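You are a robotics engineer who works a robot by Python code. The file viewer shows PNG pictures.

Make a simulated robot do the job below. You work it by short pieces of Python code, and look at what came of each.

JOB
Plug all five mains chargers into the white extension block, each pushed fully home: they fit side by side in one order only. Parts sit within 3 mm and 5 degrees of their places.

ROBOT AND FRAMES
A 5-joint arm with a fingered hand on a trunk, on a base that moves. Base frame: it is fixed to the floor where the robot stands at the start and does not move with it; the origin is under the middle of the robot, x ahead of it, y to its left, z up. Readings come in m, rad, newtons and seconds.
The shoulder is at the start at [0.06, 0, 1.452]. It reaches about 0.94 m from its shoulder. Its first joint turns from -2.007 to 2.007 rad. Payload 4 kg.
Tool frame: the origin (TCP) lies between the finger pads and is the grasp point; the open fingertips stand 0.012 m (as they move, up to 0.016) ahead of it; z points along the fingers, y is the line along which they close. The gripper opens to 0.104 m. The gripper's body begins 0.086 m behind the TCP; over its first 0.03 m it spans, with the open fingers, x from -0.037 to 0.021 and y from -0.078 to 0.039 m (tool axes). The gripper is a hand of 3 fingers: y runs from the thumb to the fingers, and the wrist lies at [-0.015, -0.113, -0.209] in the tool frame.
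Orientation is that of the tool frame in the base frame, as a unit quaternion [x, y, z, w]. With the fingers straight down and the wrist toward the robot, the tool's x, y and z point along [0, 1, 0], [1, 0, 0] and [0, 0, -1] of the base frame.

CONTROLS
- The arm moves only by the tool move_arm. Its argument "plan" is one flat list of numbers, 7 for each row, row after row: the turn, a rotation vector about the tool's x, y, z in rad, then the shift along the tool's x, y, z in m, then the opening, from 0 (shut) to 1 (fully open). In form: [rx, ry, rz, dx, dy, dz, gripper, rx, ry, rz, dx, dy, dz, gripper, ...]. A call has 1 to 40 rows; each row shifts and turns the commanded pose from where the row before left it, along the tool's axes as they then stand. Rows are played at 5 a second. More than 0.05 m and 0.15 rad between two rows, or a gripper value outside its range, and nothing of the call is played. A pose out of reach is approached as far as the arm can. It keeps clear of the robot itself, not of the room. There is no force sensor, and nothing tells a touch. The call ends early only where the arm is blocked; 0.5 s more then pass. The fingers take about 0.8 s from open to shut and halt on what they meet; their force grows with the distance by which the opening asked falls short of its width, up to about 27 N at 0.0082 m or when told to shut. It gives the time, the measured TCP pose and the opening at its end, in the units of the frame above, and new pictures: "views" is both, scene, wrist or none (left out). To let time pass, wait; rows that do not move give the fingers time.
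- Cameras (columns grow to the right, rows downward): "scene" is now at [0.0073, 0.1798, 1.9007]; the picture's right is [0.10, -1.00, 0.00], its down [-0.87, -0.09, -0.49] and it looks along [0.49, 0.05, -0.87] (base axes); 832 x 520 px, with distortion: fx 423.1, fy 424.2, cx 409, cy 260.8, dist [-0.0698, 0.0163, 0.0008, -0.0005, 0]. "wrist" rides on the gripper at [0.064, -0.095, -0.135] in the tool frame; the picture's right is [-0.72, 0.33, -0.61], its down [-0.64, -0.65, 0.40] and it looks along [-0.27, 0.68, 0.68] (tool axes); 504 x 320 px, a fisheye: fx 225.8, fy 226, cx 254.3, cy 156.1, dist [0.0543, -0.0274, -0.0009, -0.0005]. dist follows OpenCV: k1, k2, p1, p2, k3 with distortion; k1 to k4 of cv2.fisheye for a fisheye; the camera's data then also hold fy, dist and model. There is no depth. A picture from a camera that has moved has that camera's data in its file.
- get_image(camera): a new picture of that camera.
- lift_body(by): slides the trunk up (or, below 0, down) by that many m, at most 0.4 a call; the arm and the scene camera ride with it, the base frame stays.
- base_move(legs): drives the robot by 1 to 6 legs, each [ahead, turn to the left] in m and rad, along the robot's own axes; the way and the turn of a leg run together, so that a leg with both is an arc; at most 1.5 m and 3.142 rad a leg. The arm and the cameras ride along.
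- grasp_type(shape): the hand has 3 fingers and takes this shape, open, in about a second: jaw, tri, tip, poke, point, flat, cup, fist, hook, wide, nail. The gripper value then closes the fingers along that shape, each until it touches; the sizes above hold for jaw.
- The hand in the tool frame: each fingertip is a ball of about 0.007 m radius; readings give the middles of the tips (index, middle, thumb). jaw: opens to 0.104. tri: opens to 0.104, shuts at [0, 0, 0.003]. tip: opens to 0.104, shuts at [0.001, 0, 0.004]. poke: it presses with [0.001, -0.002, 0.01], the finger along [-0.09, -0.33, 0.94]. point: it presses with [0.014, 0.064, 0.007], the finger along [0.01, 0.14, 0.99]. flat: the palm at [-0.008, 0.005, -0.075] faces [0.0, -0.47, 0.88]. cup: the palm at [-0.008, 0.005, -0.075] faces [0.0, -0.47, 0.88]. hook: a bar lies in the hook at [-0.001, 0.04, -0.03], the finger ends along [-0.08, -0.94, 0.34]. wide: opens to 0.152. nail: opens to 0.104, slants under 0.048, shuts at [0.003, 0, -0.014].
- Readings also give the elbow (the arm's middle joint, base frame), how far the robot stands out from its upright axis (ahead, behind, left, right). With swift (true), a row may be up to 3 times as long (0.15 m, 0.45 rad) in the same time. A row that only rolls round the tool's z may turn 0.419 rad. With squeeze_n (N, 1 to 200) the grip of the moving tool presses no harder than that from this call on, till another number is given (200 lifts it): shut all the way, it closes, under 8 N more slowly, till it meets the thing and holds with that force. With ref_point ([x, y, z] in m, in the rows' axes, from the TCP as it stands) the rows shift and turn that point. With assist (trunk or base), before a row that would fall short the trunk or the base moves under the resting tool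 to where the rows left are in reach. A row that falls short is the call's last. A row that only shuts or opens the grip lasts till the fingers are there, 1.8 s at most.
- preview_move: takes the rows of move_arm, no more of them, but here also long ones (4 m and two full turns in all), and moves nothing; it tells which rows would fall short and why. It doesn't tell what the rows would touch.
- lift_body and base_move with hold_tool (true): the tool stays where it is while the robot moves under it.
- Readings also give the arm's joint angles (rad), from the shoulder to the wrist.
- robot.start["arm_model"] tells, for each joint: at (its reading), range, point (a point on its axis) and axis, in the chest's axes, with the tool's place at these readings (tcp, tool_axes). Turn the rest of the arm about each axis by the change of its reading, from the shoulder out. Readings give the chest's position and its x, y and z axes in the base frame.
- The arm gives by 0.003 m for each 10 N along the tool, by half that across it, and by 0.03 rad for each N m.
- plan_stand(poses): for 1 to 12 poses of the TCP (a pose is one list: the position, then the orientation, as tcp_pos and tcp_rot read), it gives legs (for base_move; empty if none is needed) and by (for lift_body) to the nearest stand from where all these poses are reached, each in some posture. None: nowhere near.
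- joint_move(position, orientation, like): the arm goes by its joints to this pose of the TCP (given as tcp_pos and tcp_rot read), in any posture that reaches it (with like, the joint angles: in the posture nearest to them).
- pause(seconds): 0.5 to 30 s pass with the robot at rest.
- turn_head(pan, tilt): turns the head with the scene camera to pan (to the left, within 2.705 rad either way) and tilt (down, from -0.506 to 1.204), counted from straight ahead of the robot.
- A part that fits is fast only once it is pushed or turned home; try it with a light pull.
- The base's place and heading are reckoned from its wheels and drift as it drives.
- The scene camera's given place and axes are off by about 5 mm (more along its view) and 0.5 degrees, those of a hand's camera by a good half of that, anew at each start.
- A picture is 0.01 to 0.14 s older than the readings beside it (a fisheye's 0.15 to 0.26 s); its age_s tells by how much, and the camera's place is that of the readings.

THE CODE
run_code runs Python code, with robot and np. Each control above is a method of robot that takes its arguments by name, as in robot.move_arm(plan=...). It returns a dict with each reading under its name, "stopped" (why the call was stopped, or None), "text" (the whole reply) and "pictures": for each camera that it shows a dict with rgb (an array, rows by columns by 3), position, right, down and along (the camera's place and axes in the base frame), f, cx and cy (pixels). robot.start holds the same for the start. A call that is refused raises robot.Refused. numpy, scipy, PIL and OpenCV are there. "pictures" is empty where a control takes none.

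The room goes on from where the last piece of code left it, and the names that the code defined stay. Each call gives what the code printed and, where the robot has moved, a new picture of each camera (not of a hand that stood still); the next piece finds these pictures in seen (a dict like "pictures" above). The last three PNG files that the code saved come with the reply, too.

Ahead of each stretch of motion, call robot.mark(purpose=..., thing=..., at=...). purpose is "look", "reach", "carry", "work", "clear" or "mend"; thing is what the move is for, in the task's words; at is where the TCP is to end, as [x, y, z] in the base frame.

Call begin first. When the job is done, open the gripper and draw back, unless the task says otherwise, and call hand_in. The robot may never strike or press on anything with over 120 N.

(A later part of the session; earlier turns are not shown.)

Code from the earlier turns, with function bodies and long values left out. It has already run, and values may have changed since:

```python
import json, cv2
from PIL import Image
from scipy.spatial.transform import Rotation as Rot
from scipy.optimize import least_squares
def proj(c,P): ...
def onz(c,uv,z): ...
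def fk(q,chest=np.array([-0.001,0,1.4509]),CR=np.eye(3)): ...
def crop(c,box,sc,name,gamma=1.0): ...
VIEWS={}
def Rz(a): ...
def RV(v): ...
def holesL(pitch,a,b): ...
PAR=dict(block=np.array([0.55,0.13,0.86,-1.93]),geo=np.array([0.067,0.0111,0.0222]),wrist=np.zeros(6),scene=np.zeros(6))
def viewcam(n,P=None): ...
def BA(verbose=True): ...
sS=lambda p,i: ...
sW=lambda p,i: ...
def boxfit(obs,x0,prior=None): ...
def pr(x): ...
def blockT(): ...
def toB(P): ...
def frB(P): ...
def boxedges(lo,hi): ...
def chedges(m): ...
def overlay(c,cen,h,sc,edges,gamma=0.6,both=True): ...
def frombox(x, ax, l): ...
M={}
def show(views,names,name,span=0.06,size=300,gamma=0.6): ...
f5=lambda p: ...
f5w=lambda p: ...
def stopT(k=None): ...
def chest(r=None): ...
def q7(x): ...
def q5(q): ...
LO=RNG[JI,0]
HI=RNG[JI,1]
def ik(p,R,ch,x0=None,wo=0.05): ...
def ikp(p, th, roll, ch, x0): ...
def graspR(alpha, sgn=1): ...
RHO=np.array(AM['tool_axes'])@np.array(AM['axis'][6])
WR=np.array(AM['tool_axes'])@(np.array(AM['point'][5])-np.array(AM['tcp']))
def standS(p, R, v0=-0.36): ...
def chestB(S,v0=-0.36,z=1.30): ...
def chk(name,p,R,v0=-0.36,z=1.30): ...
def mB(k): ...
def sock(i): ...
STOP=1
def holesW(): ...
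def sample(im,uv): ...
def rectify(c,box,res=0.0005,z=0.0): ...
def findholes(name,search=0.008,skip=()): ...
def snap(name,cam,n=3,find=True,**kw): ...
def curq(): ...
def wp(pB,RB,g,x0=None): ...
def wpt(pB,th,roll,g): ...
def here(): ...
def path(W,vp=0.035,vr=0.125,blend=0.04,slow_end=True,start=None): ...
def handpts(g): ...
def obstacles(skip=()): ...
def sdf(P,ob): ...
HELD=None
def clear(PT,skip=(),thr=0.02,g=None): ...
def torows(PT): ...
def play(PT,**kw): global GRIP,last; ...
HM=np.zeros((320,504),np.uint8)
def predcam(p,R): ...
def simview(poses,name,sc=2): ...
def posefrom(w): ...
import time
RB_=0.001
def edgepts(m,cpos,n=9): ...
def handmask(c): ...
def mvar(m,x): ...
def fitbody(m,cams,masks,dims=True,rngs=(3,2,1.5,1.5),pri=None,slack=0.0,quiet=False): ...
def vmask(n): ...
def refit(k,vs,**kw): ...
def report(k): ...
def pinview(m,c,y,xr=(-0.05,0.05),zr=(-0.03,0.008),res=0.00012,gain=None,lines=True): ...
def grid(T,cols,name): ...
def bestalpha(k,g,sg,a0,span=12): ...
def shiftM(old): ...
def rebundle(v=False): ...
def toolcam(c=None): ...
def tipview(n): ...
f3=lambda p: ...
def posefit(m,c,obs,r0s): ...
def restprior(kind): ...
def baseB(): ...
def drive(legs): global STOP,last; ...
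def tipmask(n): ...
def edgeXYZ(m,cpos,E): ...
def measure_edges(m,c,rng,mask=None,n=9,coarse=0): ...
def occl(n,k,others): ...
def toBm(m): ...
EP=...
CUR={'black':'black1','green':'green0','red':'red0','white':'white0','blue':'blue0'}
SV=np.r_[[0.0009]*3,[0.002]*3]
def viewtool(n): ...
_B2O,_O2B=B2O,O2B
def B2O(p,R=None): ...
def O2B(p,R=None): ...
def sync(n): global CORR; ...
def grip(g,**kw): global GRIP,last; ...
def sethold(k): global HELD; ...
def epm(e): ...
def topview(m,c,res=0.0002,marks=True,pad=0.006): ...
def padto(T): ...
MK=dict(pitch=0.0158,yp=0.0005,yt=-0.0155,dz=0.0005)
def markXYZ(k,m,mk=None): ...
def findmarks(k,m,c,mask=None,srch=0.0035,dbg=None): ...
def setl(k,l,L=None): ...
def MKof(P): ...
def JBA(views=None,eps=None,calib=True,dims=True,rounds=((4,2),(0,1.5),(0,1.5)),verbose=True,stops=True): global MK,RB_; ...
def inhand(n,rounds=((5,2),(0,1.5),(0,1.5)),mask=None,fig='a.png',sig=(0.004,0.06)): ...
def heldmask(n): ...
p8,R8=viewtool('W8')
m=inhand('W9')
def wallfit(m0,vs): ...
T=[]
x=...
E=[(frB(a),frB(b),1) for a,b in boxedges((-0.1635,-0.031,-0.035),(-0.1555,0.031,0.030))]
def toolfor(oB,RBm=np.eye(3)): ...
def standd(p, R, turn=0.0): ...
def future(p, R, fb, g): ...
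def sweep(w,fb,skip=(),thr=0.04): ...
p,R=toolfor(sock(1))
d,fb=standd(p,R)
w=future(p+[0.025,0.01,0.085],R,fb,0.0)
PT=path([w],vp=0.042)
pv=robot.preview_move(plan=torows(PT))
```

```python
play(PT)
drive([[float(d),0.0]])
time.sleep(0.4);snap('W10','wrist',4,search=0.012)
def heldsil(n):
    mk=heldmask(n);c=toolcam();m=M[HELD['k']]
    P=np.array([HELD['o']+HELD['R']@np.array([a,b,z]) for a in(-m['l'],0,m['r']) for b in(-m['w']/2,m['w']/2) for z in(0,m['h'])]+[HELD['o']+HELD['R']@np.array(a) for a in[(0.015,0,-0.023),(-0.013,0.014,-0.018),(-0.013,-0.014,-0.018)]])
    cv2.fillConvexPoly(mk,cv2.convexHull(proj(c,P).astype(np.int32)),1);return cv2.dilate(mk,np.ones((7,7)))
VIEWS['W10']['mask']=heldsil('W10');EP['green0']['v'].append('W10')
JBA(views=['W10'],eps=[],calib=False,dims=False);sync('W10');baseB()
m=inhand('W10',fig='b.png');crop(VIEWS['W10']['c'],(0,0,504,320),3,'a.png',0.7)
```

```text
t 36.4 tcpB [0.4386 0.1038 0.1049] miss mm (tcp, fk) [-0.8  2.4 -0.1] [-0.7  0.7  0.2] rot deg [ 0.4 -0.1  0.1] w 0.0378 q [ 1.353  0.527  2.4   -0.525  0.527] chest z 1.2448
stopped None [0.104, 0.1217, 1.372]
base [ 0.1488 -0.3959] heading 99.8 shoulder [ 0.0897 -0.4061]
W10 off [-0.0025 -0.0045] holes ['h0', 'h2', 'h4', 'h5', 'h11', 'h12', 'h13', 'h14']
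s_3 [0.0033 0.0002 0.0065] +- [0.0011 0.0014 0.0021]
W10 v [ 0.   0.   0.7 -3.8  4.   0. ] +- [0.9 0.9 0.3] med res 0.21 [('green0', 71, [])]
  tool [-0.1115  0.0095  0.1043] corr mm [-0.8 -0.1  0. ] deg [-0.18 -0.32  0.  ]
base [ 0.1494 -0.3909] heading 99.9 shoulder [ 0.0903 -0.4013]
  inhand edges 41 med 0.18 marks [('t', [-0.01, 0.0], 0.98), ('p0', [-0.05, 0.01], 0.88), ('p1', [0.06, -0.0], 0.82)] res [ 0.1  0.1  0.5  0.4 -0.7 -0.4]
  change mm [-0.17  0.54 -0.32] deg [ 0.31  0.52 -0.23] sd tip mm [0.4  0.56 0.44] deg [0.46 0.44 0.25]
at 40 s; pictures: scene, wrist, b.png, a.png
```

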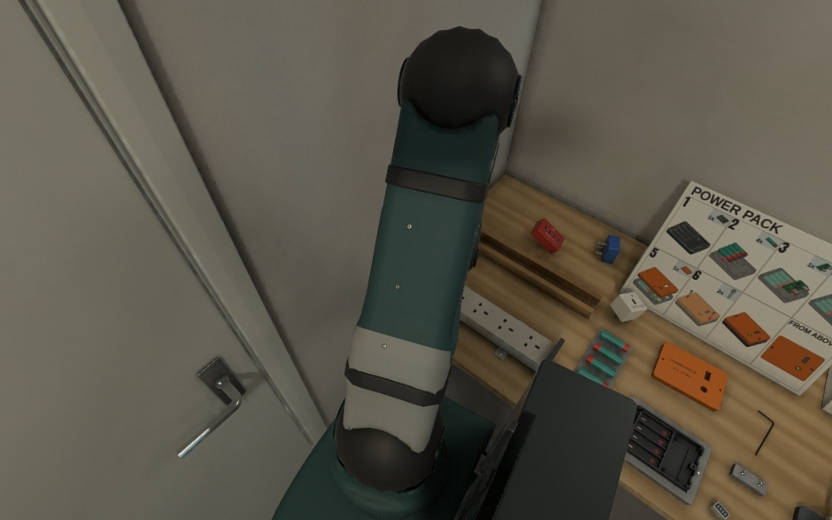

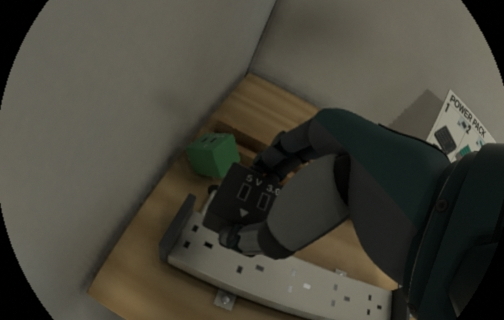

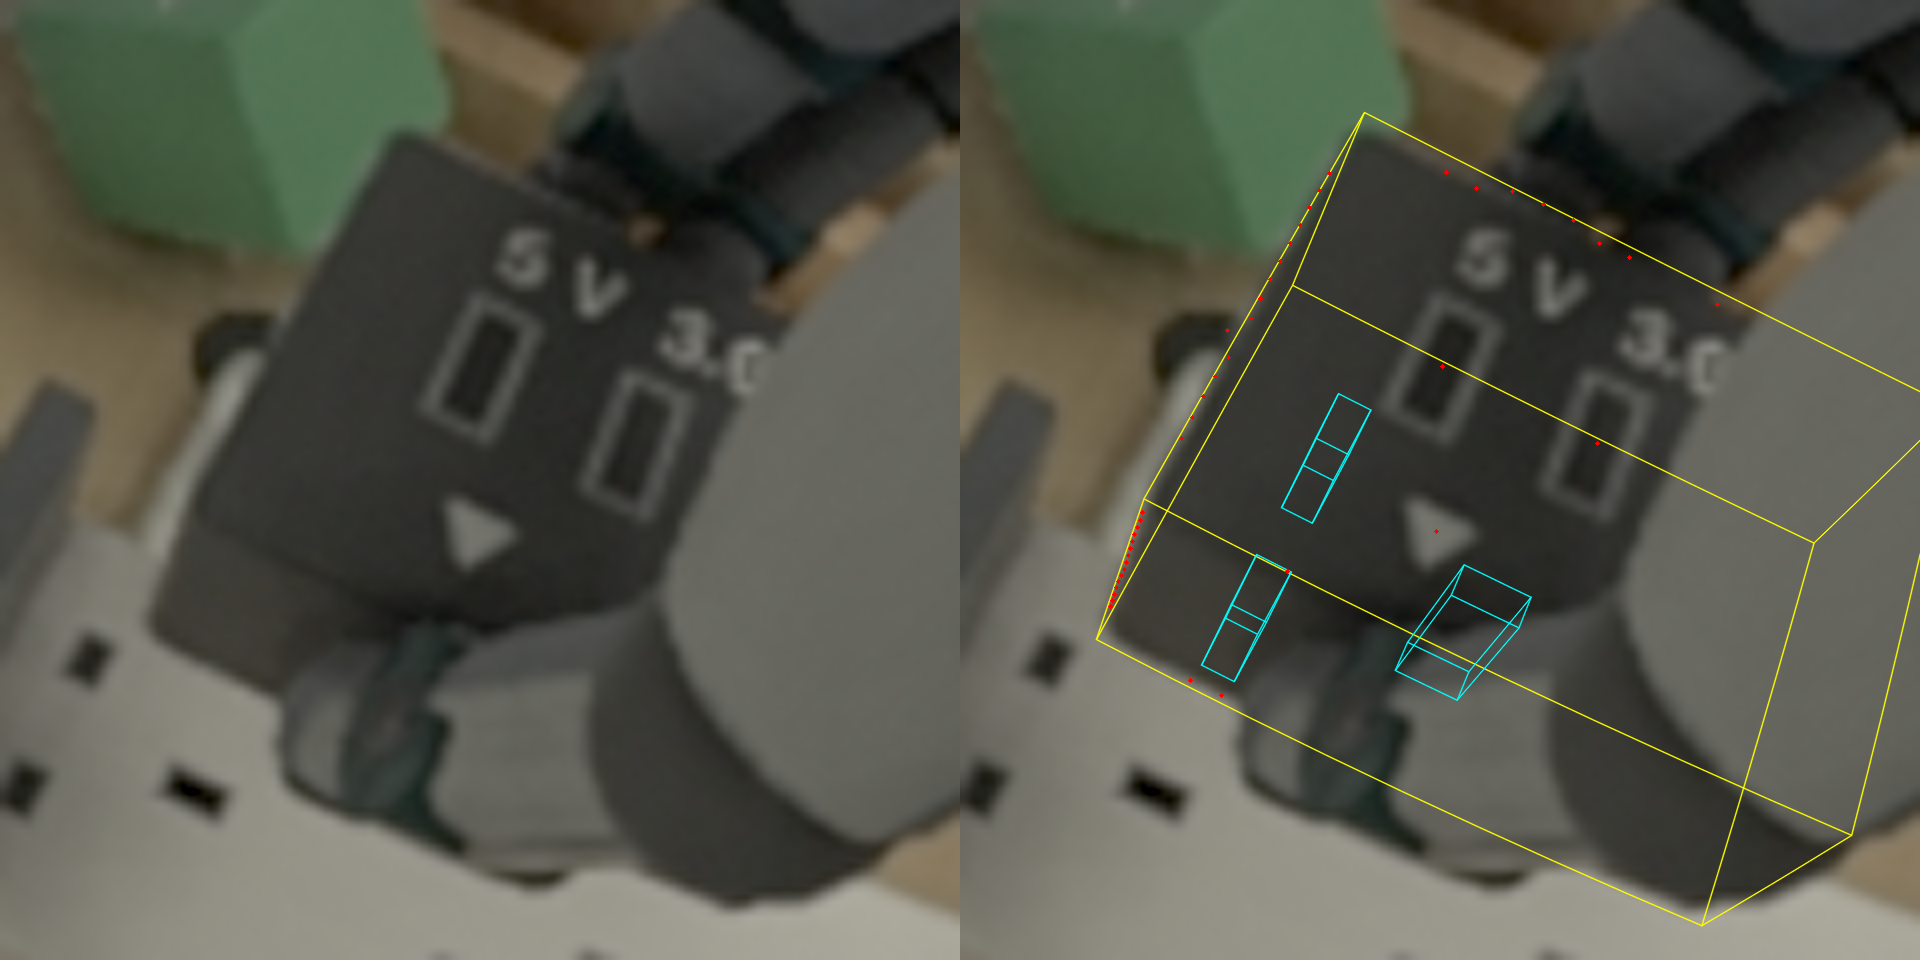

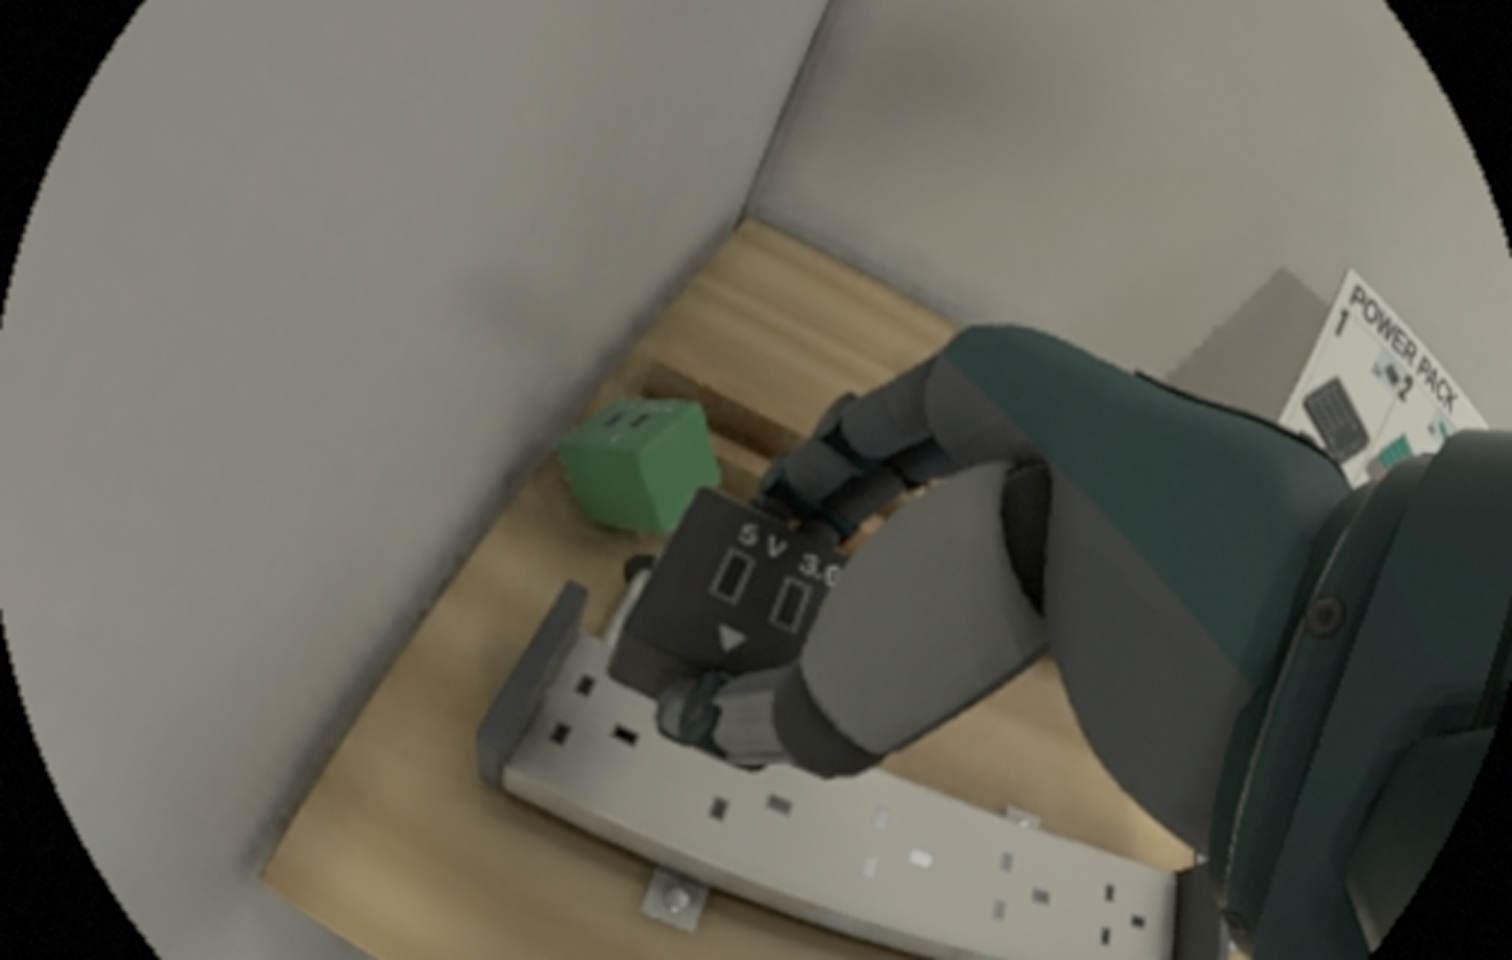

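```python
def findholes(name,search=0.008,skip=()):
    c=viewcam(name);res=0.0005;im,U,V=rectify(c,(-0.18,0.19,-0.04,0.04),res);g=im.mean(2)
    H=holesL(*PAR['geo']);bg=cv2.morphologyEx(g,cv2.MORPH_CLOSE,np.ones((31,31)));dk=np.clip(1-g/np.maximum(bg,1),0,1)*(bg>45)
    vis=np.ones_like(g,bool)
    if VIEWS[name].get('mask') is not None: vis=rectify({**c,'rgb':VIEWS[name]['mask']},(-0.18,0.19,-0.04,0.04),res)[0]<0.01
    vis&=g>0
    sm=(cv2.GaussianBlur(dk,(0,0),3)-cv2.GaussianBlur(dk,(0,0),9))*vis
    ij=np.round(np.c_[(V[0,0]-H[:,1])/res,(H[:,0]-U[0,0])/res]).astype(int);n=int(search/res);use=[i for i in range(15) if i not in skip]
    sc={(a,b):sm[ij[use,0]+a,np.clip(ij[use,1]+b,0,sm.shape[1]-1)].sum() for a in range(-n,n+1) for b in range(-n,n+1)}
    a,b=max(sc,key=sc.get);off=np.array([b*res,-a*res]);out={}
    for i in use:
        h=H[i];x=h[:2]+off;ra=np.array([0.0075,0.0058]) if i%3==2 else np.array([0.0058,0.0068])
        if VIEWS[name]['cam']=='scene': ra=ra+0.0018
        ok=True
        for _ in range(6):
            d=(((U-x[0])/ra[0])**4+((V-x[1])/ra[1])**4)**0.25;ring=(d>1)&(d<1.2)
            A=np.c_[np.ones(ring.sum()),U[ring]-x[0],V[ring]-x[1]];co=np.linalg.lstsq(A,g[ring],rcond=None)[0]
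            e=1-g/np.maximum(co[0]+co[1]*(U-x[0])+co[2]*(V-x[1]),1);amp=e[d<0.3].mean();w=np.clip(e/amp-0.2,0,0.7)*(d<1)
            if w.sum()<1e-6 or abs(amp)<0.13: ok=False;break
            x=np.array([(w*U).sum(),(w*V).sum()])/w.sum()
            if np.linalg.norm(x-h[:2]-off)>0.004: ok=False;break
        if not ok or not vis[d<0.9].all(): continue
        rs=np.std(g[ring]-A@co)/max(co[0],1);col=im[ring].mean(0)
        if co[0]>40 and rs<0.16*abs(amp) and col[2]/col[0]>0.72: out['h%d'%i]=proj(c,frB(np.r_[x,0]))
    VIEWS[name]['pts']={k:v for k,v in VIEWS[name]['pts'].items() if k[0]!='h'};VIEWS[name]['pts'].update(out);print(name,'off',off,'holes',list(out));return out
def inhandN(ns,fig=None,sig=(0.004,0.03),rounds=((3,2),(0,1.5),(0,1.5)),ref=None):
    k=HELD['k'];m=dict(M[k]);m['o']=HELD['o'].copy();m['R']=HELD['R'].copy();m0=dict(m)
    if ref: m0['o'],m0['R']=ref
    cs=[toolcam(VIEWS[n]['c']) for n in ns]
    for coarse,rng in rounds:
        OBS=[(c,measure_edges(m,c,rng,heldmask(n),n=21,coarse=coarse),findmarks(k,m,c,heldmask(n),srch=0.005 if coarse else 0.0035)) for c,n in zip(cs,ns)];MX=markXYZ(k,m)
        def res(x):
            d=mvar(m,np.r_[x,0,0,0]);o=[]
            for c,(E,tg,N,w),mk in OBS:
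                o.append(((proj(c,edgeXYZ(d,c['position'],E)[0])-tg)*N).sum(1)*w/0.5)
                if mk: o.append(((proj(c,np.array([MX[a] for a in mk])@d['R'].T+d['o'])-np.array(list(mk.values())))/0.1).ravel())
            o+=[(m0['R'].T@(d['o']-m0['o']))/sig[0],Rot.from_matrix(m0['R'].T@d['R']).as_rotvec()/sig[1]];return np.concatenate(o)
        so=least_squares(res,np.zeros(6),x_scale=[.001]*3+[.02]*3,loss='soft_l1' if coarse else 'cauchy',f_scale=1.5);m=mvar(m,np.r_[so.x,0,0,0])
    for n,(c,ob,mk) in zip(ns,OBS): print('  ',n,len(ob[0]),{a:b.round(2).tolist() for a,b in mk.items()})
    print('  change mm',(HELD['R'].T@(m['o']-HELD['o'])*1000).round(2),'deg',np.degrees(Rot.from_matrix(HELD['R'].T@m['R']).as_rotvec()).round(2))
    HELD['o'],HELD['R']=m['o'].copy(),m['R'].copy()
    if fig:
        c=cs[-1];cen=proj(c,m['o']+m['R']@[0,0,m['h']/2]);im=overlay(c,cen,65,7,chedges(m),0.6);u,v=int(round(cen[0])),int(round(cen[1]))
        for t in list(OBS[-1][1][1])+list(OBS[-1][2].values()): cv2.circle(im,(int((t[0]-u+65.5)*7),int((t[1]-v+65.5)*7)+910),2,(255,0,0),-1)
        Image.fromarray(np.hstack([im[:910],im[910:]])).save(fig)
def plugwp(oB,RBm=np.eye(3),g=0.0,x0=None):
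    # best reachable pose with the pins' tips exactly in place
    ch=chest();tipT=HELD['o']+HELD['R']@[0,0,-0.018];p,R=toolfor(oB,RBm);pt,Ro=B2O(p+R@tipT,R);x,_,_=ik(B2O(p),Ro,ch,x0)
    def res(x):
        pf,Rf,_=fk(q7(x),*ch);return np.r_[pf+Rf@tipT-pt,0.02*Rot.from_matrix(Rf@Ro.T).as_rotvec()]
    so=least_squares(res,np.clip(x,LO+1e-4,HI-1e-4),bounds=(LO,HI));x=so.x
    print('  plug at',np.round(oB,4),'q',x.round(2),'err %.1f mm'%(1000*np.linalg.norm(so.fun[:3])),'rot(block) deg',np.degrees(blockT()[1].T@so.fun[3:]/0.02).round(2))
    return np.r_[fk(q7(x),*ch)[0],x[1]+x[2]+x[3],x[4],g]
def plugstate(n,i):
    pt,Rt=viewtool(n);o=pt+Rt@HELD['o'];R=Rt@HELD['R'];tip=o+R@[0,0,-0.018]
    print('  plug o-sock mm',((o-sock(i))*1000).round(2),'tips xy mm',((tip-sock(i))[:2]*1000).round(2),'rot deg',np.degrees(Rot.from_matrix(R).as_rotvec()).round(2));return o,R
def look(n,skip=(),stops=False,add=(),search=0.006):
    time.sleep(0.35);snap(n,'wrist',4,find=False)
    if HELD: VIEWS[n]['mask']=heldsil(n)
    else: tipmask(n)
    findholes(n,search=search,skip=skip)
    for e in add: EP[e]['v'].append(n)
    JBA(views=[n],eps=[],calib=False,dims=False,stops=stops);sync(n)
findholes('W10');JBA(views=['W10'],eps=[],calib=False,dims=False);sync('W10')
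inhandN(['W9','W10'])
w0=plugwp(sock(1)+[0.005,0,0.040]);w1=plugwp(sock(1)+[0.0015,0,0.027])
PT=path([w0,w1],vp=0.014,blend=0.01);clear(PT,thr=0.015)
play(PT);look('W11',add=['green0']);inhandN(['W9','W10','W11'],'b.png');plugstate('W11',1)
crop(VIEWS['W11']['c'],(100,90,460,320),4,'a.png',0.6)
```

```text
W10 off [0. 0.] holes ['h1', 'h4', 'h8', 'h9', 'h10', 'h11']
s_3 [ 0.0034 -0.      0.0066] +- [0.0011 0.0015 0.0021]
W10 v [ 0.  -0.   0.7 -3.3  4.   0. ] +- [0.9 0.9 0.3] med res 0.22 [('green0', 71, [])]
  tool [-0.1114  0.0096  0.1043] corr mm [-0.8 -0.1 -0.1] deg [-0.19 -0.29  0.  ]
   W9 66 {'t': [242.9, 212.11], 'p0': [243.62, 191.4], 'p1': [263.07, 200.96]}
   W10 59 {'t': [243.02, 211.98], 'p0': [243.79, 191.33], 'p1': [263.2, 200.98]}
  change mm [-0.12  0.27 -0.31] deg [ 0.02  0.32 -0.07]
  plug at [-0.1266  0.      0.04  ] q [ 1.32  0.69  2.36 -0.66  0.56] err 0.0 mm rot(block) deg [ 0.17 -0.38 -0.34]
  plug at [-0.1301  0.      0.027 ] q [ 1.31  0.73  2.34 -0.68  0.56] err 0.0 mm rot(block) deg [ 0.09 -0.2  -0.18]
  rows 6 max ik err 0.0 mm clear: {'block': (4, 'pin', 5), 'endL': (2, 'body', 5)}
  t 41.2 tcpB [-0.1318  0.0037  0.0476] miss mm (tcp, fk) [0.8 1.7 0.2] [1.  0.2 0.3] rot deg [0.1 0.1 0.2] w 0.0378 q [ 1.314  0.73   2.342 -0.679  0.564] chest z 1.2444
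W11 off [-0.002 -0.002] holes ['h7']
W11 v [ 0.4 -2.2  0.9 -3.6  0.9  0.9] +- [0.4 0.5 0.4] med res 0.34 [('green0', 73, [])]
  tool [-0.1282  0.005   0.0487] corr mm [1.4 0.5 0.9] deg [-0.08 -0.36 -0.03]
   W9 66 {'t': [242.9, 212.11], 'p0': [243.62, 191.4], 'p1': [263.07, 200.95]}
   W10 59 {'t': [243.02, 211.98], 'p0': [243.79, 191.33], 'p1': [263.21, 200.97]}
   W11 64 {'t': [243.05, 211.97], 'p0': [243.83, 191.29], 'p1': [263.22, 200.96]}
  change mm [ 0.02  0.13 -0.2 ] deg [-0.05  0.05 -0.  ]
  plug o-sock mm [ 3.3   1.37 28.06] tips xy mm [3.34 1.38] rot deg [ 0.01 -0.12 -0.42]
at 41 s; pictures: scene, wrist, b.png, a.png
```

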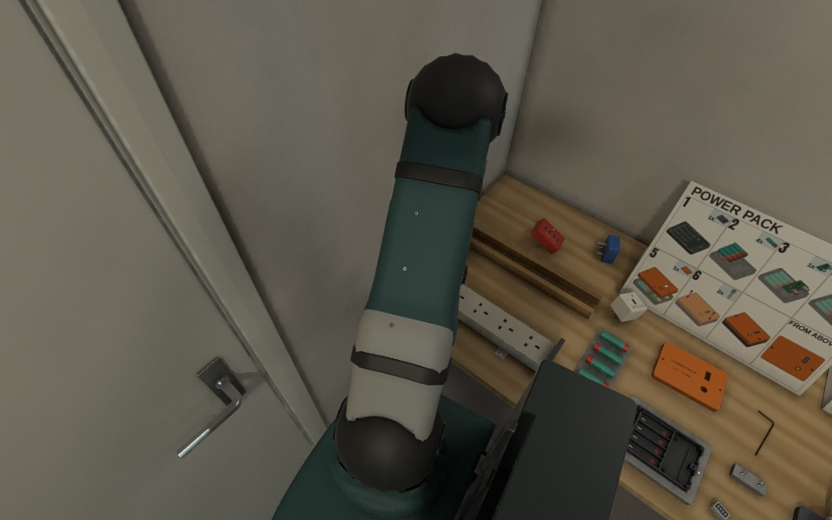

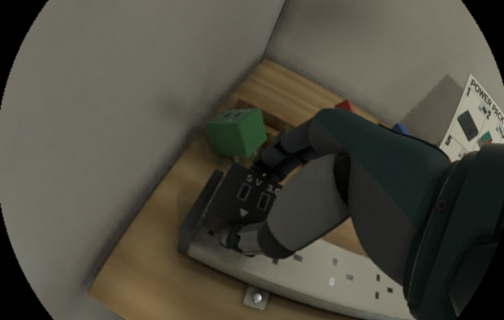

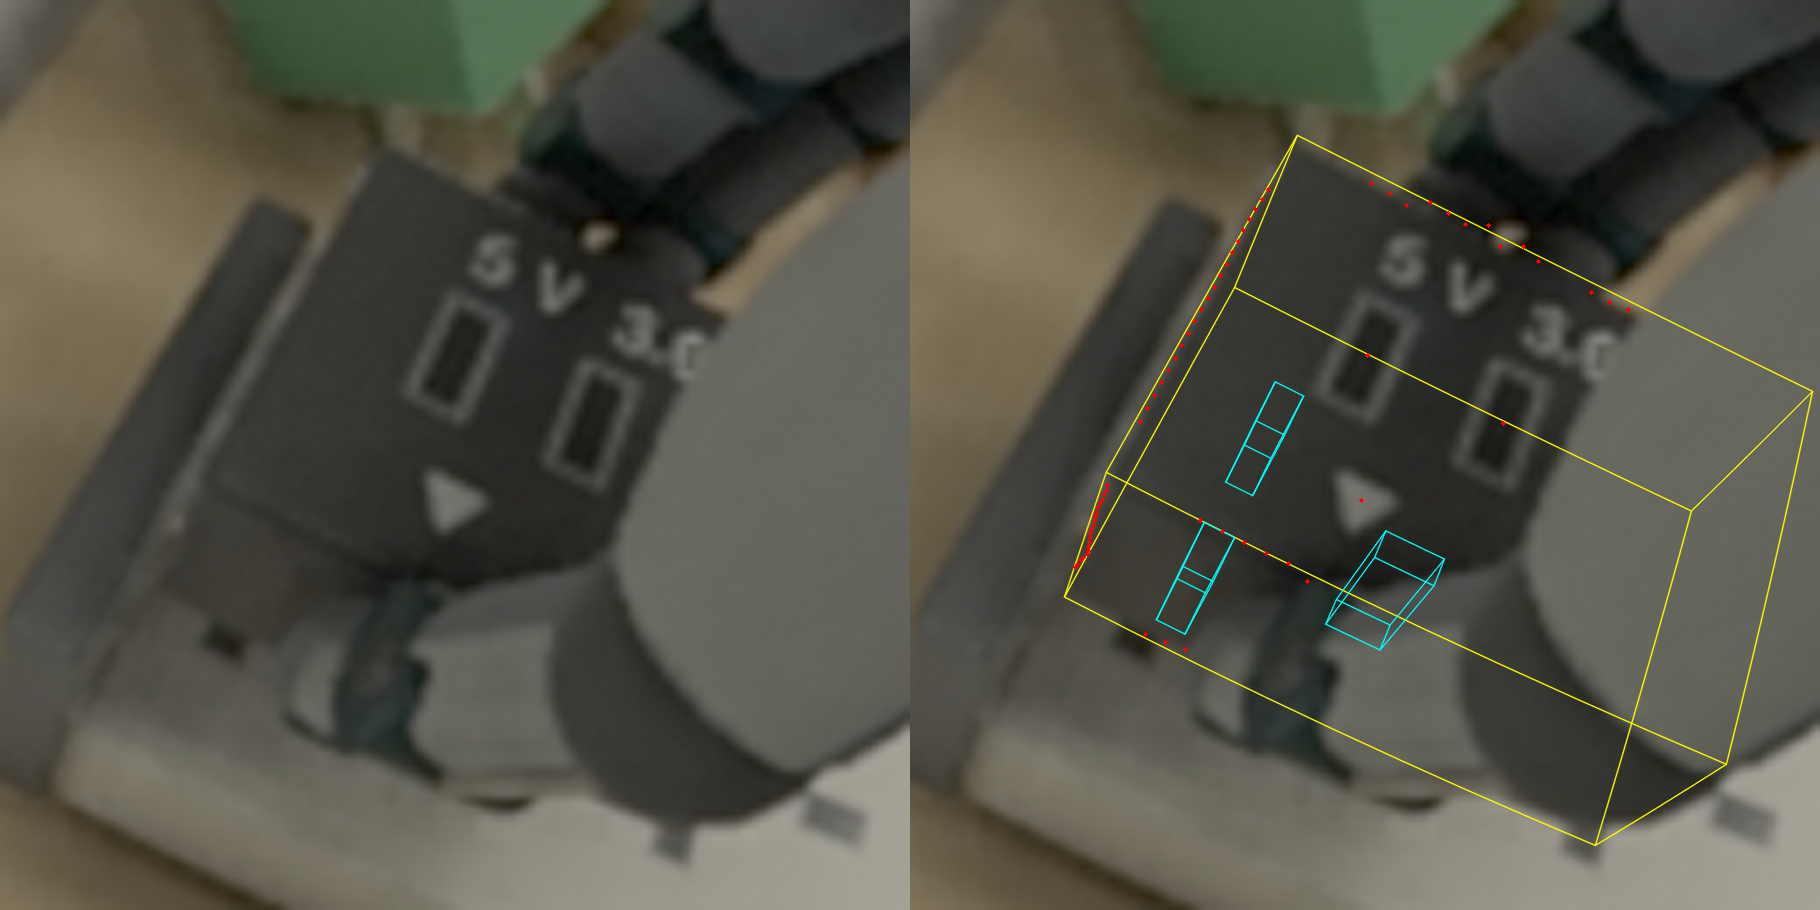

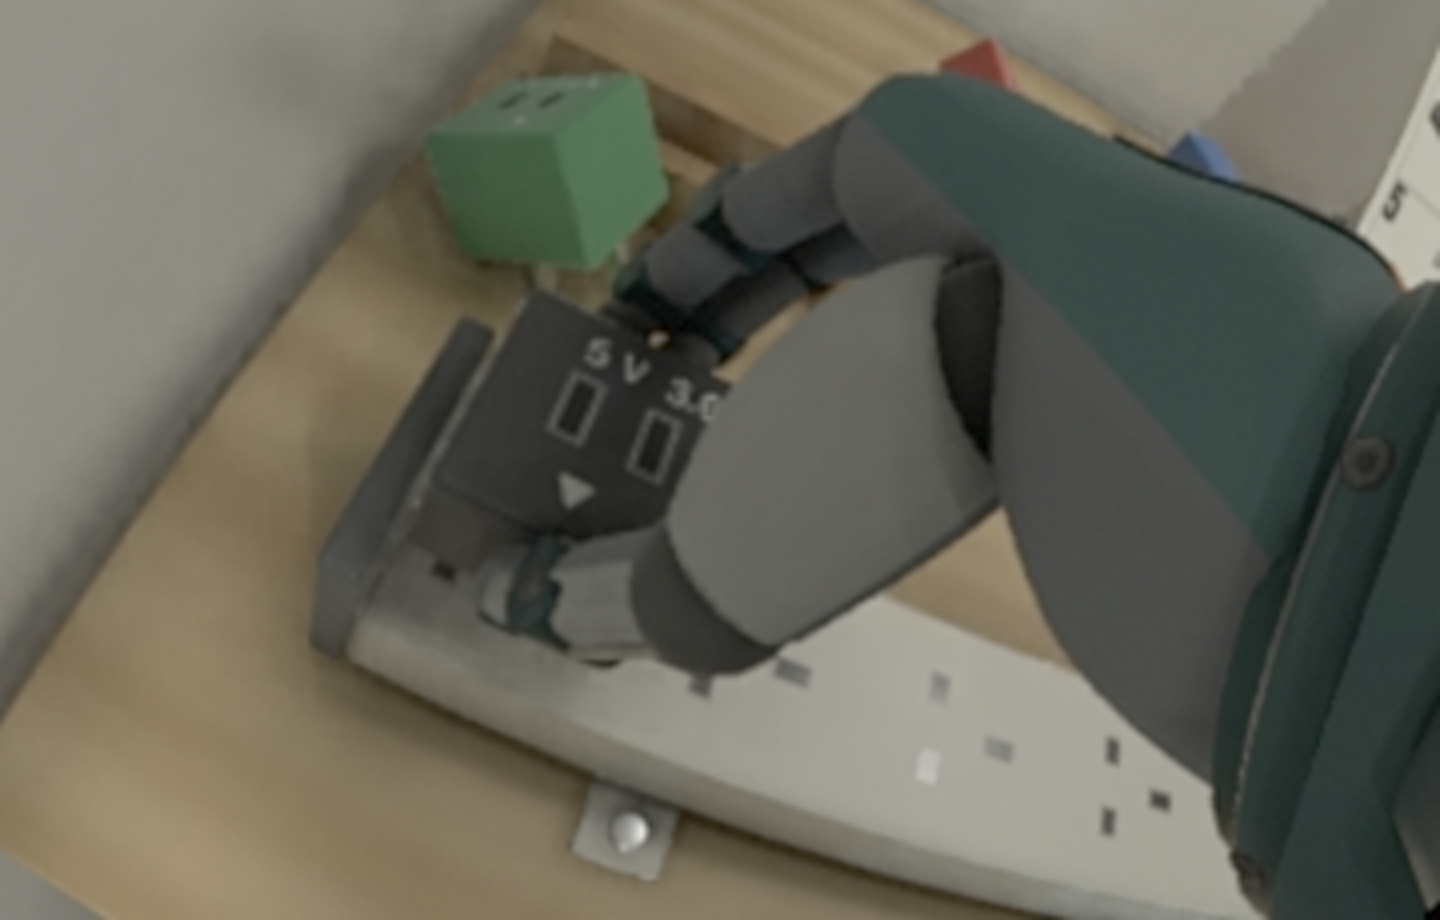

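```python
from scipy.special import erf
HS=[(0.00262,0.0038),(0.00262,0.0038),(0.0046,0.00262)]
def findholes(name,search=0.008,skip=(),dbg=False):
    c=viewcam(name);res=0.0005;im,U,V=rectify(c,(-0.18,0.19,-0.04,0.04),res);g=im.mean(2);mask=VIEWS[name].get('mask')
    H=holesL(*PAR['geo']);bg=cv2.morphologyEx(g,cv2.MORPH_CLOSE,np.ones((31,31)));dk=np.clip(1-g/np.maximum(bg,1),0,1)*(bg>45);vis=g>0
    if mask is not None: vis&=rectify({**c,'rgb':mask},(-0.18,0.19,-0.04,0.04),res)[0]<0.01
    sm=(cv2.GaussianBlur(dk,(0,0),3)-cv2.GaussianBlur(dk,(0,0),9))*vis
    ij=np.round(np.c_[(V[0,0]-H[:,1])/res,(H[:,0]-U[0,0])/res]).astype(int);n=int(search/res);use=[i for i in range(15) if i not in skip]
    sc={(a,b):sm[ij[use,0]+a,np.clip(ij[use,1]+b,0,sm.shape[1]-1)].sum() for a in range(-n,n+1) for b in range(-n,n+1)}
    a,b=max(sc,key=sc.get);off=np.array([b*res,-a*res]);out={};G=c['rgb'].astype(float).mean(2);Hh,Ww=G.shape;zt=PAR['block'][2]
    for i in use:
        x0=H[i,:2]+off;hx,hy=HS[i%3];uv=proj(c,frB(np.r_[x0,0]))
        if not(2<uv[0]<Ww-3 and 2<uv[1]<Hh-3): continue
        J=np.array([proj(c,frB(np.r_[x0+d,0]))-uv for d in np.eye(2)*1e-3]).T/1e-3;su,sv=0.75*np.linalg.norm(np.linalg.inv(J),axis=1)
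        ys,xs=np.mgrid[max(0,int(uv[1])-16):min(Hh,int(uv[1])+17),max(0,int(uv[0])-16):min(Ww,int(uv[0])+17)];xs=xs.ravel();ys=ys.ravel()
        Q=toB(onz(c,np.c_[xs,ys],zt))[:,:2]-x0;k=(abs(Q[:,0])<hx+0.002+2*su)&(abs(Q[:,1])<hy+0.002+2*sv);nall=k.sum()
        if mask is not None: k&=mask[ys,xs]==0
        if k.sum()<0.55*nall or k.sum()<14: continue
        Q=Q[k];z=G[ys[k],xs[k]];col=c['rgb'][ys[k],xs[k]].mean(0)
        def fit(p):
            f=0.25*(erf((Q[:,0]-p[0]+hx)/su/1.414)-erf((Q[:,0]-p[0]-hx)/su/1.414))*(erf((Q[:,1]-p[1]+hy)/sv/1.414)-erf((Q[:,1]-p[1]-hy)/sv/1.414))
            A=np.c_[f,1-f,Q*(1-f)[:,None]*100];co=np.linalg.lstsq(A,z,rcond=None)[0];return A@co-z,co
        so=least_squares(lambda p:fit(p)[0],[0,0],x_scale=0.001,loss='soft_l1',f_scale=4);r,co=fit(so.x);amp=co[0]-co[1];rms=np.sqrt((r**2).mean())
        sd=np.sqrt(np.diag(np.linalg.pinv(so.jac.T@so.jac)))*rms
        good=abs(amp)>14 and rms<0.085*abs(amp)+0.8 and np.linalg.norm(so.x)<0.0035 and col[2]/col[0]>0.72 and co[1]>45 and sd.max()<0.0003
        if dbg: print('   ',i,((so.x+off)*1000).round(2),'amp %.0f bg %.0f rms %.1f'%(amp,co[1],rms),(sd*1000).round(2),good)
        if good: out['h%d'%i]=proj(c,frB(np.r_[x0+so.x,0]))
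    VIEWS[name]['pts']={k:v for k,v in VIEWS[name]['pts'].items() if k[0]!='h'};VIEWS[name]['pts'].update(out);print(name,'off',off,'holes',[int(k[1:]) for k in out]);return out
def heldsil(n):
    mk=heldmask(n);mk[:,355:]=0;mk[:,262:]|=HM[:,262:];mk[258:,:400]&=0;mk[258:,400:]|=HM[258:,400:];c=toolcam();m=M[HELD['k']]
    P=np.array([HELD['o']+HELD['R']@np.array([a,b,z]) for a in(-m['l'],0,m['r']) for b in(-m['w']/2,m['w']/2) for z in(0,m['h'])]+[HELD['o']+HELD['R']@np.array(a) for a in[(0.015,0,-0.023),(-0.013,0.014,-0.018),(-0.013,-0.014,-0.018)]])
    cv2.fillConvexPoly(mk,cv2.convexHull(proj(c,P).astype(np.int32)),1);return cv2.dilate(mk,np.ones((3,3)))
hm=np.zeros((320,504),np.uint8)
cv2.fillPoly(hm,[(np.array([(478,590),(510,545),(560,535),(662,530),(670,490),(700,420),(770,330),(830,290),(715,372),(600,312),(640,245),(725,163),(855,110),(895,72),(980,80),(1120,138),(1340,225),(1400,285),(1616,275),(1616,920),(1255,920),(1215,850),(1205,790),(1090,700),(1030,610),(1000,515),(890,595),(790,648),(740,678),(690,674),(650,660),(590,670),(490,628)])/4+[100,90]).astype(np.int32)],1)
HMC=hm
def heldmask(n): return cv2.dilate(HMC,np.ones((3,3)))
def heldsil(n):
    mk=HMC.copy();c=toolcam();m=M[HELD['k']]
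    P=np.array([HELD['o']+HELD['R']@np.array([a,b,z]) for a in(-m['l'],0,m['r']) for b in(-m['w']/2,m['w']/2) for z in(0,m['h'])]+[HELD['o']+HELD['R']@np.array(a) for a in[(0.015,0,-0.023),(-0.013,0.014,-0.018),(-0.013,-0.014,-0.018)]])
    cv2.fillConvexPoly(mk,cv2.convexHull(proj(c,P).astype(np.int32)),1);return cv2.dilate(mk,np.ones((3,3)))
for n in('W9','W10','W11'): VIEWS[n]['mask']=heldsil(n)
for n in VIEWS:
    if n[0]=='W' and n not in('W0',): findholes(n,search=0.003,dbg=n in('W10','W11'),skip=[11] if n=='W3' else ())
JBA();sync('W11');inhandN(['W9','W10','W11']);plugstate('W11',1)
def holepic(n,name,box=(-0.175,0.10,-0.045,0.045),res=0.00016):
    im,U,V=rectify(viewcam(n),box,res);im=(np.clip(im/255,0,1)**0.6*255).astype(np.uint8)
    for i,h in enumerate(holesL(*PAR['geo'])):
        f=lambda x,y:(int((x-box[0])/res),int((box[3]-y)/res));a,b=np.array(HS[i%3])+0.002;cv2.rectangle(im,f(h[0]-a,h[1]+b),f(h[0]+a,h[1]-b),(0,255,0),1)
    Image.fromarray(im).save(name)
holepic('W11','a.png')
```

```text
W1 off [0. 0.] holes [2, 3, 4, 5, 6, 7, 8, 9, 10, 11, 12, 13, 14]
W2 off [0. 0.] holes [8, 9, 10, 11, 12, 13, 14]
W3 off [0. 0.] holes [0, 1, 2, 3, 4, 5, 6, 7, 8, 9, 10, 12, 13]
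W4 off [0. 0.] holes [0, 1, 2, 3, 4, 5, 6, 7, 8]
W5 off [0. 0.] holes [0, 1, 2, 3, 4, 5, 6, 7, 8, 9]
W6 off [0. 0.] holes [2, 3, 4, 5, 6, 7, 8, 9, 10, 11, 12, 13, 14]
W7 off [0. 0.] holes [0, 1, 2, 3]
W8 off [0.    0.001] holes [0, 1, 2, 3]
W9 off [0. 0.] holes [0, 1, 2, 3, 4, 5, 6, 7, 8, 9]
    0 [ 0.08 -0.01] amp -62 bg 72 rms 1.8 [0.02 0.03] True
    1 [0.12 0.04] amp -49 bg 56 rms 2.0 [0.03 0.03] True
    2 [0.09 0.03] amp -84 bg 89 rms 2.6 [0.03 0.02] True
    4 [ 0.04 -0.07] amp -78 bg 104 rms 2.4 [0.02 0.03] True
    5 [-0.14  0.15] amp -64 bg 108 rms 2.4 [0.04 0.03] True
    6 [ 0.39 -1.63] amp 9 bg 120 rms 2.0 [0.19 0.23] False
    7 [0.55 0.46] amp 17 bg 119 rms 1.4 [0.07 0.08] True
    8 [-0.11 -0.06] amp 45 bg 121 rms 1.6 [0.04 0.03] True
    9 [-0.02  0.15] amp -39 bg 123 rms 1.5 [0.04 0.06] True
    10 [ 0.02 -0.34] amp -35 bg 121 rms 1.5 [0.04 0.06] True
    11 [-0.1   0.02] amp -61 bg 121 rms 2.1 [0.05 0.04] True
    12 [-0.27 -0.05] amp -95 bg 121 rms 2.8 [0.05 0.07] True
    13 [-0.23 -0.11] amp -97 bg 120 rms 2.9 [0.05 0.06] True
    14 [-0.25  0.  ] amp -94 bg 114 rms 1.6 [0.03 0.02] True
W10 off [0. 0.] holes [0, 1, 2, 4, 5, 7, 8, 9, 10, 11, 12, 13, 14]
    5 [-0.24  0.28] amp -57 bg 110 rms 3.3 [0.07 0.04] True
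    6 [-0.04  0.9 ] amp -38 bg 124 rms 2.9 [0.07 0.07] True
    7 [-0.07 -0.1 ] amp 35 bg 123 rms 2.9 [0.06 0.09] True
    8 [0.4  0.32] amp -39 bg 122 rms 2.1 [0.06 0.04] True
    9 [0.16 0.36] amp -88 bg 121 rms 2.8 [0.03 0.06] True
    10 [0.28 0.31] amp -85 bg 120 rms 2.8 [0.03 0.05] True
    11 [0.33 0.31] amp -93 bg 119 rms 2.3 [0.04 0.02] True
W11 off [0.0005 0.0005] holes [5, 6, 7, 8, 9, 10, 11]
s_3 [ 0.0036 -0.0024  0.0081] +- [0.0012 0.0015 0.0021]
block [ 0.5283  0.1225  0.8862 -1.9328] +- [0.0013 0.0011 0.0012 0.0021]
geo [0.0658 0.0111 0.0221] +- [0.0001 0.     0.0001]
wrist [-0.     -0.001  -0.0014 -0.0026  0.0012  0.0004] +- [0.0008 0.0008 0.0011 0.0014 0.0013 0.0012]
scene [ 0.0023  0.0014  0.0044 -0.0062  0.0031 -0.001 ] +- [0.0016 0.0018 0.002  0.0018 0.0016 0.0018]
mk [ 0.0158  0.0007 -0.0151  0.001 ] +- [0.0001 0.0002 0.0002 0.0003]
wd [0.0489 0.0015] +- [0.0002 0.0003]
d_black l,r,h [23.3 43.9 32.5] +- [0.13 0.18 0.32]
d_blue l,r,h [29.1 26.7 28.8] +- [2.   2.   0.24]
d_green l,r,h [36.6 19.6 44.8] +- [2.01 2.01 0.19]
d_red l,r,h [41.5 38.  30.1] +- [2.   2.   0.31]
d_white l,r,h [17.9 31.4 41. ] +- [2.01 2.01 0.33]
S4 v [ 0.1  0.4  0.3  0.6 -0.3  1.4] +- [0.8 0.8 0.9] med res 0.34 [('black1', 62, [])]
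W7 v [-1.   0.1  0.8 -2.1  0.5  0.4] +- [0.5 0.6 0.5] med res 0.32 [('black1', 30, ['t', 'p0', 'p1']), ('green0', 54, []), ('blue0', 77, [])]
W8 v [ 0.4 -0.2  0.2 -1.4  1.5 -0.1] +- [0.5 0.6 0.6] med res 0.36 [('black1', 24, ['t', 'p0']), ('green0', 63, []), ('red0', 80, []), ('blue0', 80, [])]
W9 v [ 0.9  2.2 -0.9  3.1 -1.3 -3.9] +- [0.5 0.6 0.4] med res 0.26 [('green0', 63, [])]
W10 v [ 0.   1.3  0.7 -2.   3.6 -0.7] +- [0.7 0.7 0.4] med res 0.2 [('green0', 72, [])]
W11 v [-0.  -1.3  0.8 -0.6 -0.9  0.8] +- [0.7 0.7 0.4] med res 0.35 [('green0', 81, [])]
blue  o [ 0.1402  0.365  -0.0071] l,r 29.1 26.7 Y az -157.3 tilt X 89.3 Y -0.3 zmin body -36.4 pins [-20.5 -20.4  -0.3]
green  o [-0.1516  0.1201 -0.0129] l,r 36.6 19.6 Y az -14.5 tilt X 38.1 Y -0.2 zmin body -35.5 pins [-34.9 -34.9 -26.4]
red  o [-0.0025  0.2974 -0.0138] l,r 41.5 38.0 Y az -172.1 tilt X 31.3 Y -0.4 zmin body -35.5 pins [-35.8 -35.7 -29.5]
white  o [ 0.257   0.2208 -0.0144] l,r 17.9 31.4 Y az -122.3 tilt X 12.6 Y -0.2 zmin body -18.4 pins [-34.6 -34.5 -35. ]
  tool [-0.1279  0.0048  0.0485] corr mm [ 0.2 -0.2  0.7] deg [-0.05 -0.16 -0.04]
   W9 53 {'t': [242.9, 212.11], 'p0': [243.62, 191.4], 'p1': [263.06, 200.96]}
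   W10 51 {'t': [243.02, 211.98], 'p0': [243.78, 191.34], 'p1': [263.2, 200.98]}
   W11 53 {'t': [243.05, 211.98], 'p0': [243.83, 191.3], 'p1': [263.22, 200.97]}
  change mm [ 0.04 -0.09  0.48] deg [ 0.23 -0.13 -0.  ]
  plug o-sock mm [ 3.48  1.11 28.38] tips xy mm [3.5 1.2] rot deg [ 0.27 -0.05 -0.37]
at 41 s; pictures: a.png
```

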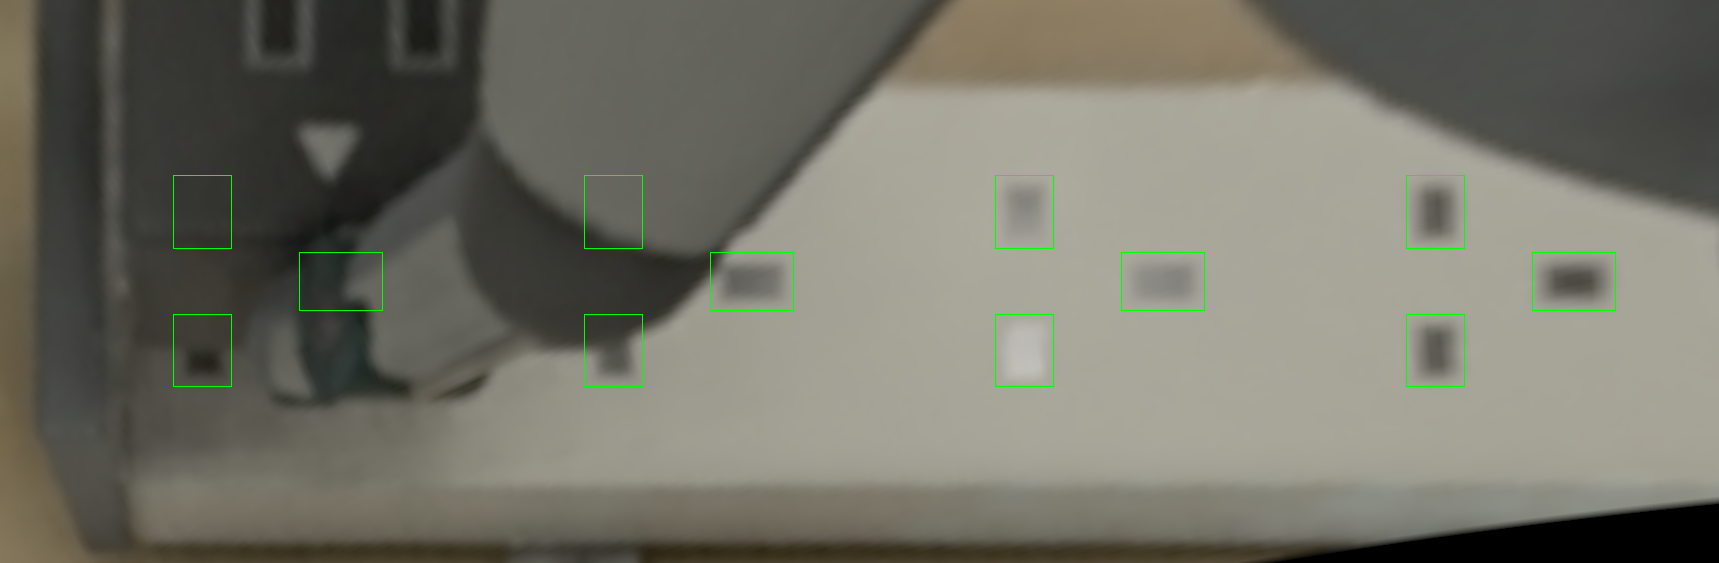

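```python
def line(ws,step=0.004,vr=0.1):
    # straight small moves, even rows
    ch=chest();W=[here()]+list(ws);x=curq();out=[]
    for a,b in zip(W,W[1:]):
        n=max(1,int(np.ceil(max(np.linalg.norm(b[:3]-a[:3])/step,np.abs(b[3:5]-a[3:5]).max()/vr))))
        for t in np.arange(1,n+1)/n:
            d=a+t*(b-a);x,e=ikp(d[:3],d[3],d[4],ch,x);p,R,pts=fk(q7(x),*ch);out.append(dict(p=p,R=R,g=float(d[5]),x=x,e=e))
    return out
robot.mark(purpose="work",thing="black charger",at=list(B2O(toolfor(sock(1))[0])))
play(line([plugwp(sock(1)+[0,0,0.0245])],0.003))
look('W12',add=['green0']);inhandN(['W11','W12'],sig=(0.0003,0.003));plugstate('W12',1);holepic('W12','a.png')
```

```text
plug at [-0.1315  0.      0.0245] q [ 1.31  0.74  2.33 -0.68  0.57] err 0.0 mm rot(block) deg [ 0.02 -0.05 -0.05]
  t 41.8 tcpB [-0.1309  0.004   0.0447] miss mm (tcp, fk) [ 0.1 -0.5  0.1] [-0.1 -0.1 -0.3] rot deg [-0.2 -0.  -0.3] w 0.0378 q [ 1.306  0.745  2.335 -0.688  0.562] chest z 1.2444
W12 off [-0.0025 -0.0005] holes [5, 6, 7, 8, 9, 10, 11]
W12 v [-0.2 -0.7  1.2 -2.  -0.  -0.6] +- [0.3 0.3 0.3] med res 0.37 [('green0', 78, [])]
  tool [-0.1312  0.0036  0.0447] corr mm [ 0.3 -0.2  1.1] deg [-0.07 -0.09 -0.07]
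   W11 53 {'t': [243.05, 211.97], 'p0': [243.83, 191.3], 'p1': [263.22, 200.97]}
   W12 50 {'t': [243.03, 211.96], 'p0': [243.8, 191.32], 'p1': [263.22, 200.96]}
  change mm [ 0.03 -0.07  0.08] deg [-0.1  -0.01 -0.13]
  plug o-sock mm [ 0.32 -0.08 24.63] tips xy mm [ 0.33 -0.  ] rot deg [ 0.24 -0.04  0.02]
at 42 s; pictures: scene, wrist, a.png
```

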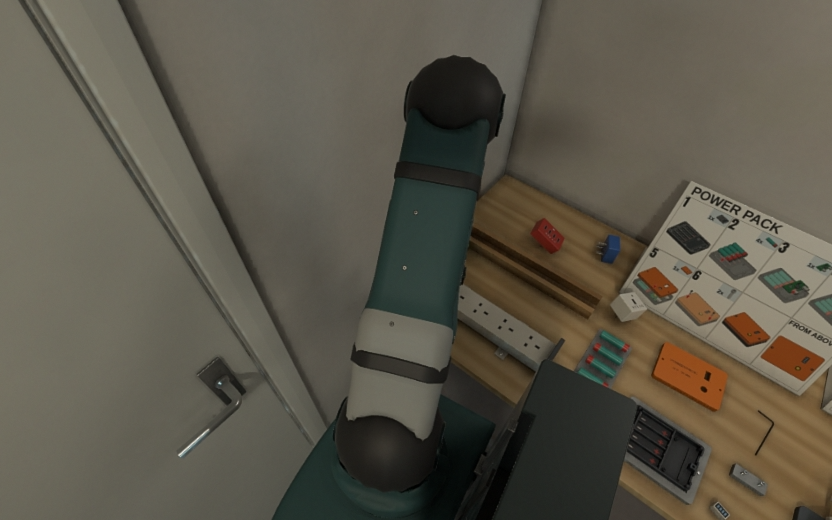

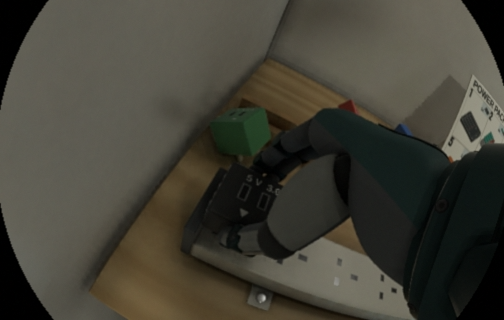

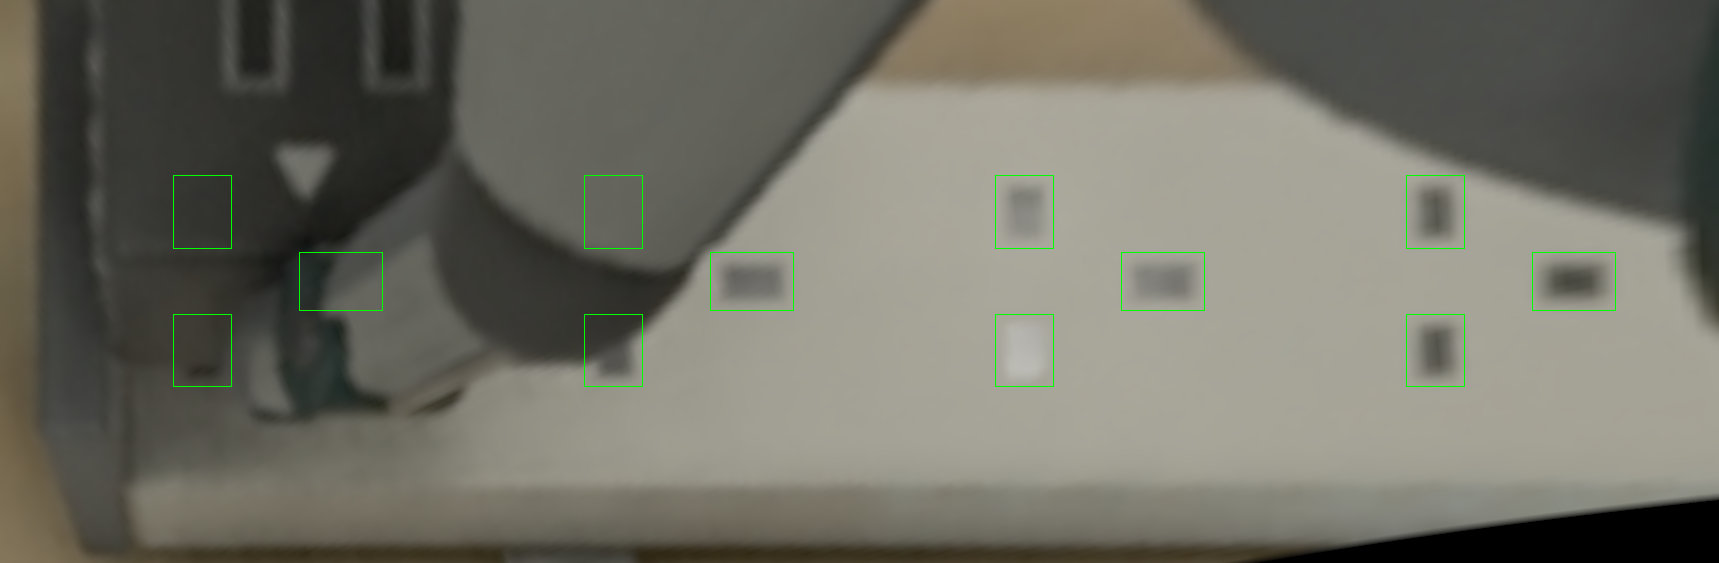

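```python
play(line([plugwp(sock(1)+[0,0,0.0185])],0.002))
look('W13',add=['green0']);inhandN(['W13'],sig=(0.001,0.02));plugstate('W13',1)
```

```text
plug at [-0.1315  0.      0.0185] q [ 1.31  0.76  2.33 -0.69  0.56] err 0.0 mm rot(block) deg [ 0.02 -0.05 -0.05]
  t 42.7 tcpB [-0.1321  0.0025  0.0405] miss mm (tcp, fk) [-1.  1.  2.] [ 0.2 -0.1  1. ] rot deg [-0.2  0.  -0.2] w 0.0381 q [ 1.306  0.763  2.328 -0.7    0.562] chest z 1.2444
W13 off [-0.0015  0.    ] holes [5, 6, 8, 10]
W13 v [-0.5 -1.2 -0.1 -0.8  0.5  0.9] +- [0.3 0.3 0.3] med res 0.31 [('green0', 80, [])]
  tool [-0.1316  0.0027  0.0388] corr mm [ 0.1 -1.5  0.4] deg [-0.12 -0.07  0.01]
   W13 50 {'t': [242.46, 211.75], 'p0': [243.12, 191.21], 'p1': [262.85, 200.32]}
  change mm [-0.12 -0.55  1.78] deg [ 0.77 -1.02  0.37]
  plug o-sock mm [-0.22 -1.57 20.54] tips xy mm [ 0.09 -1.26] rot deg [ 1.01 -1.    0.46]
at 43 s; pictures: scene, wrist
```

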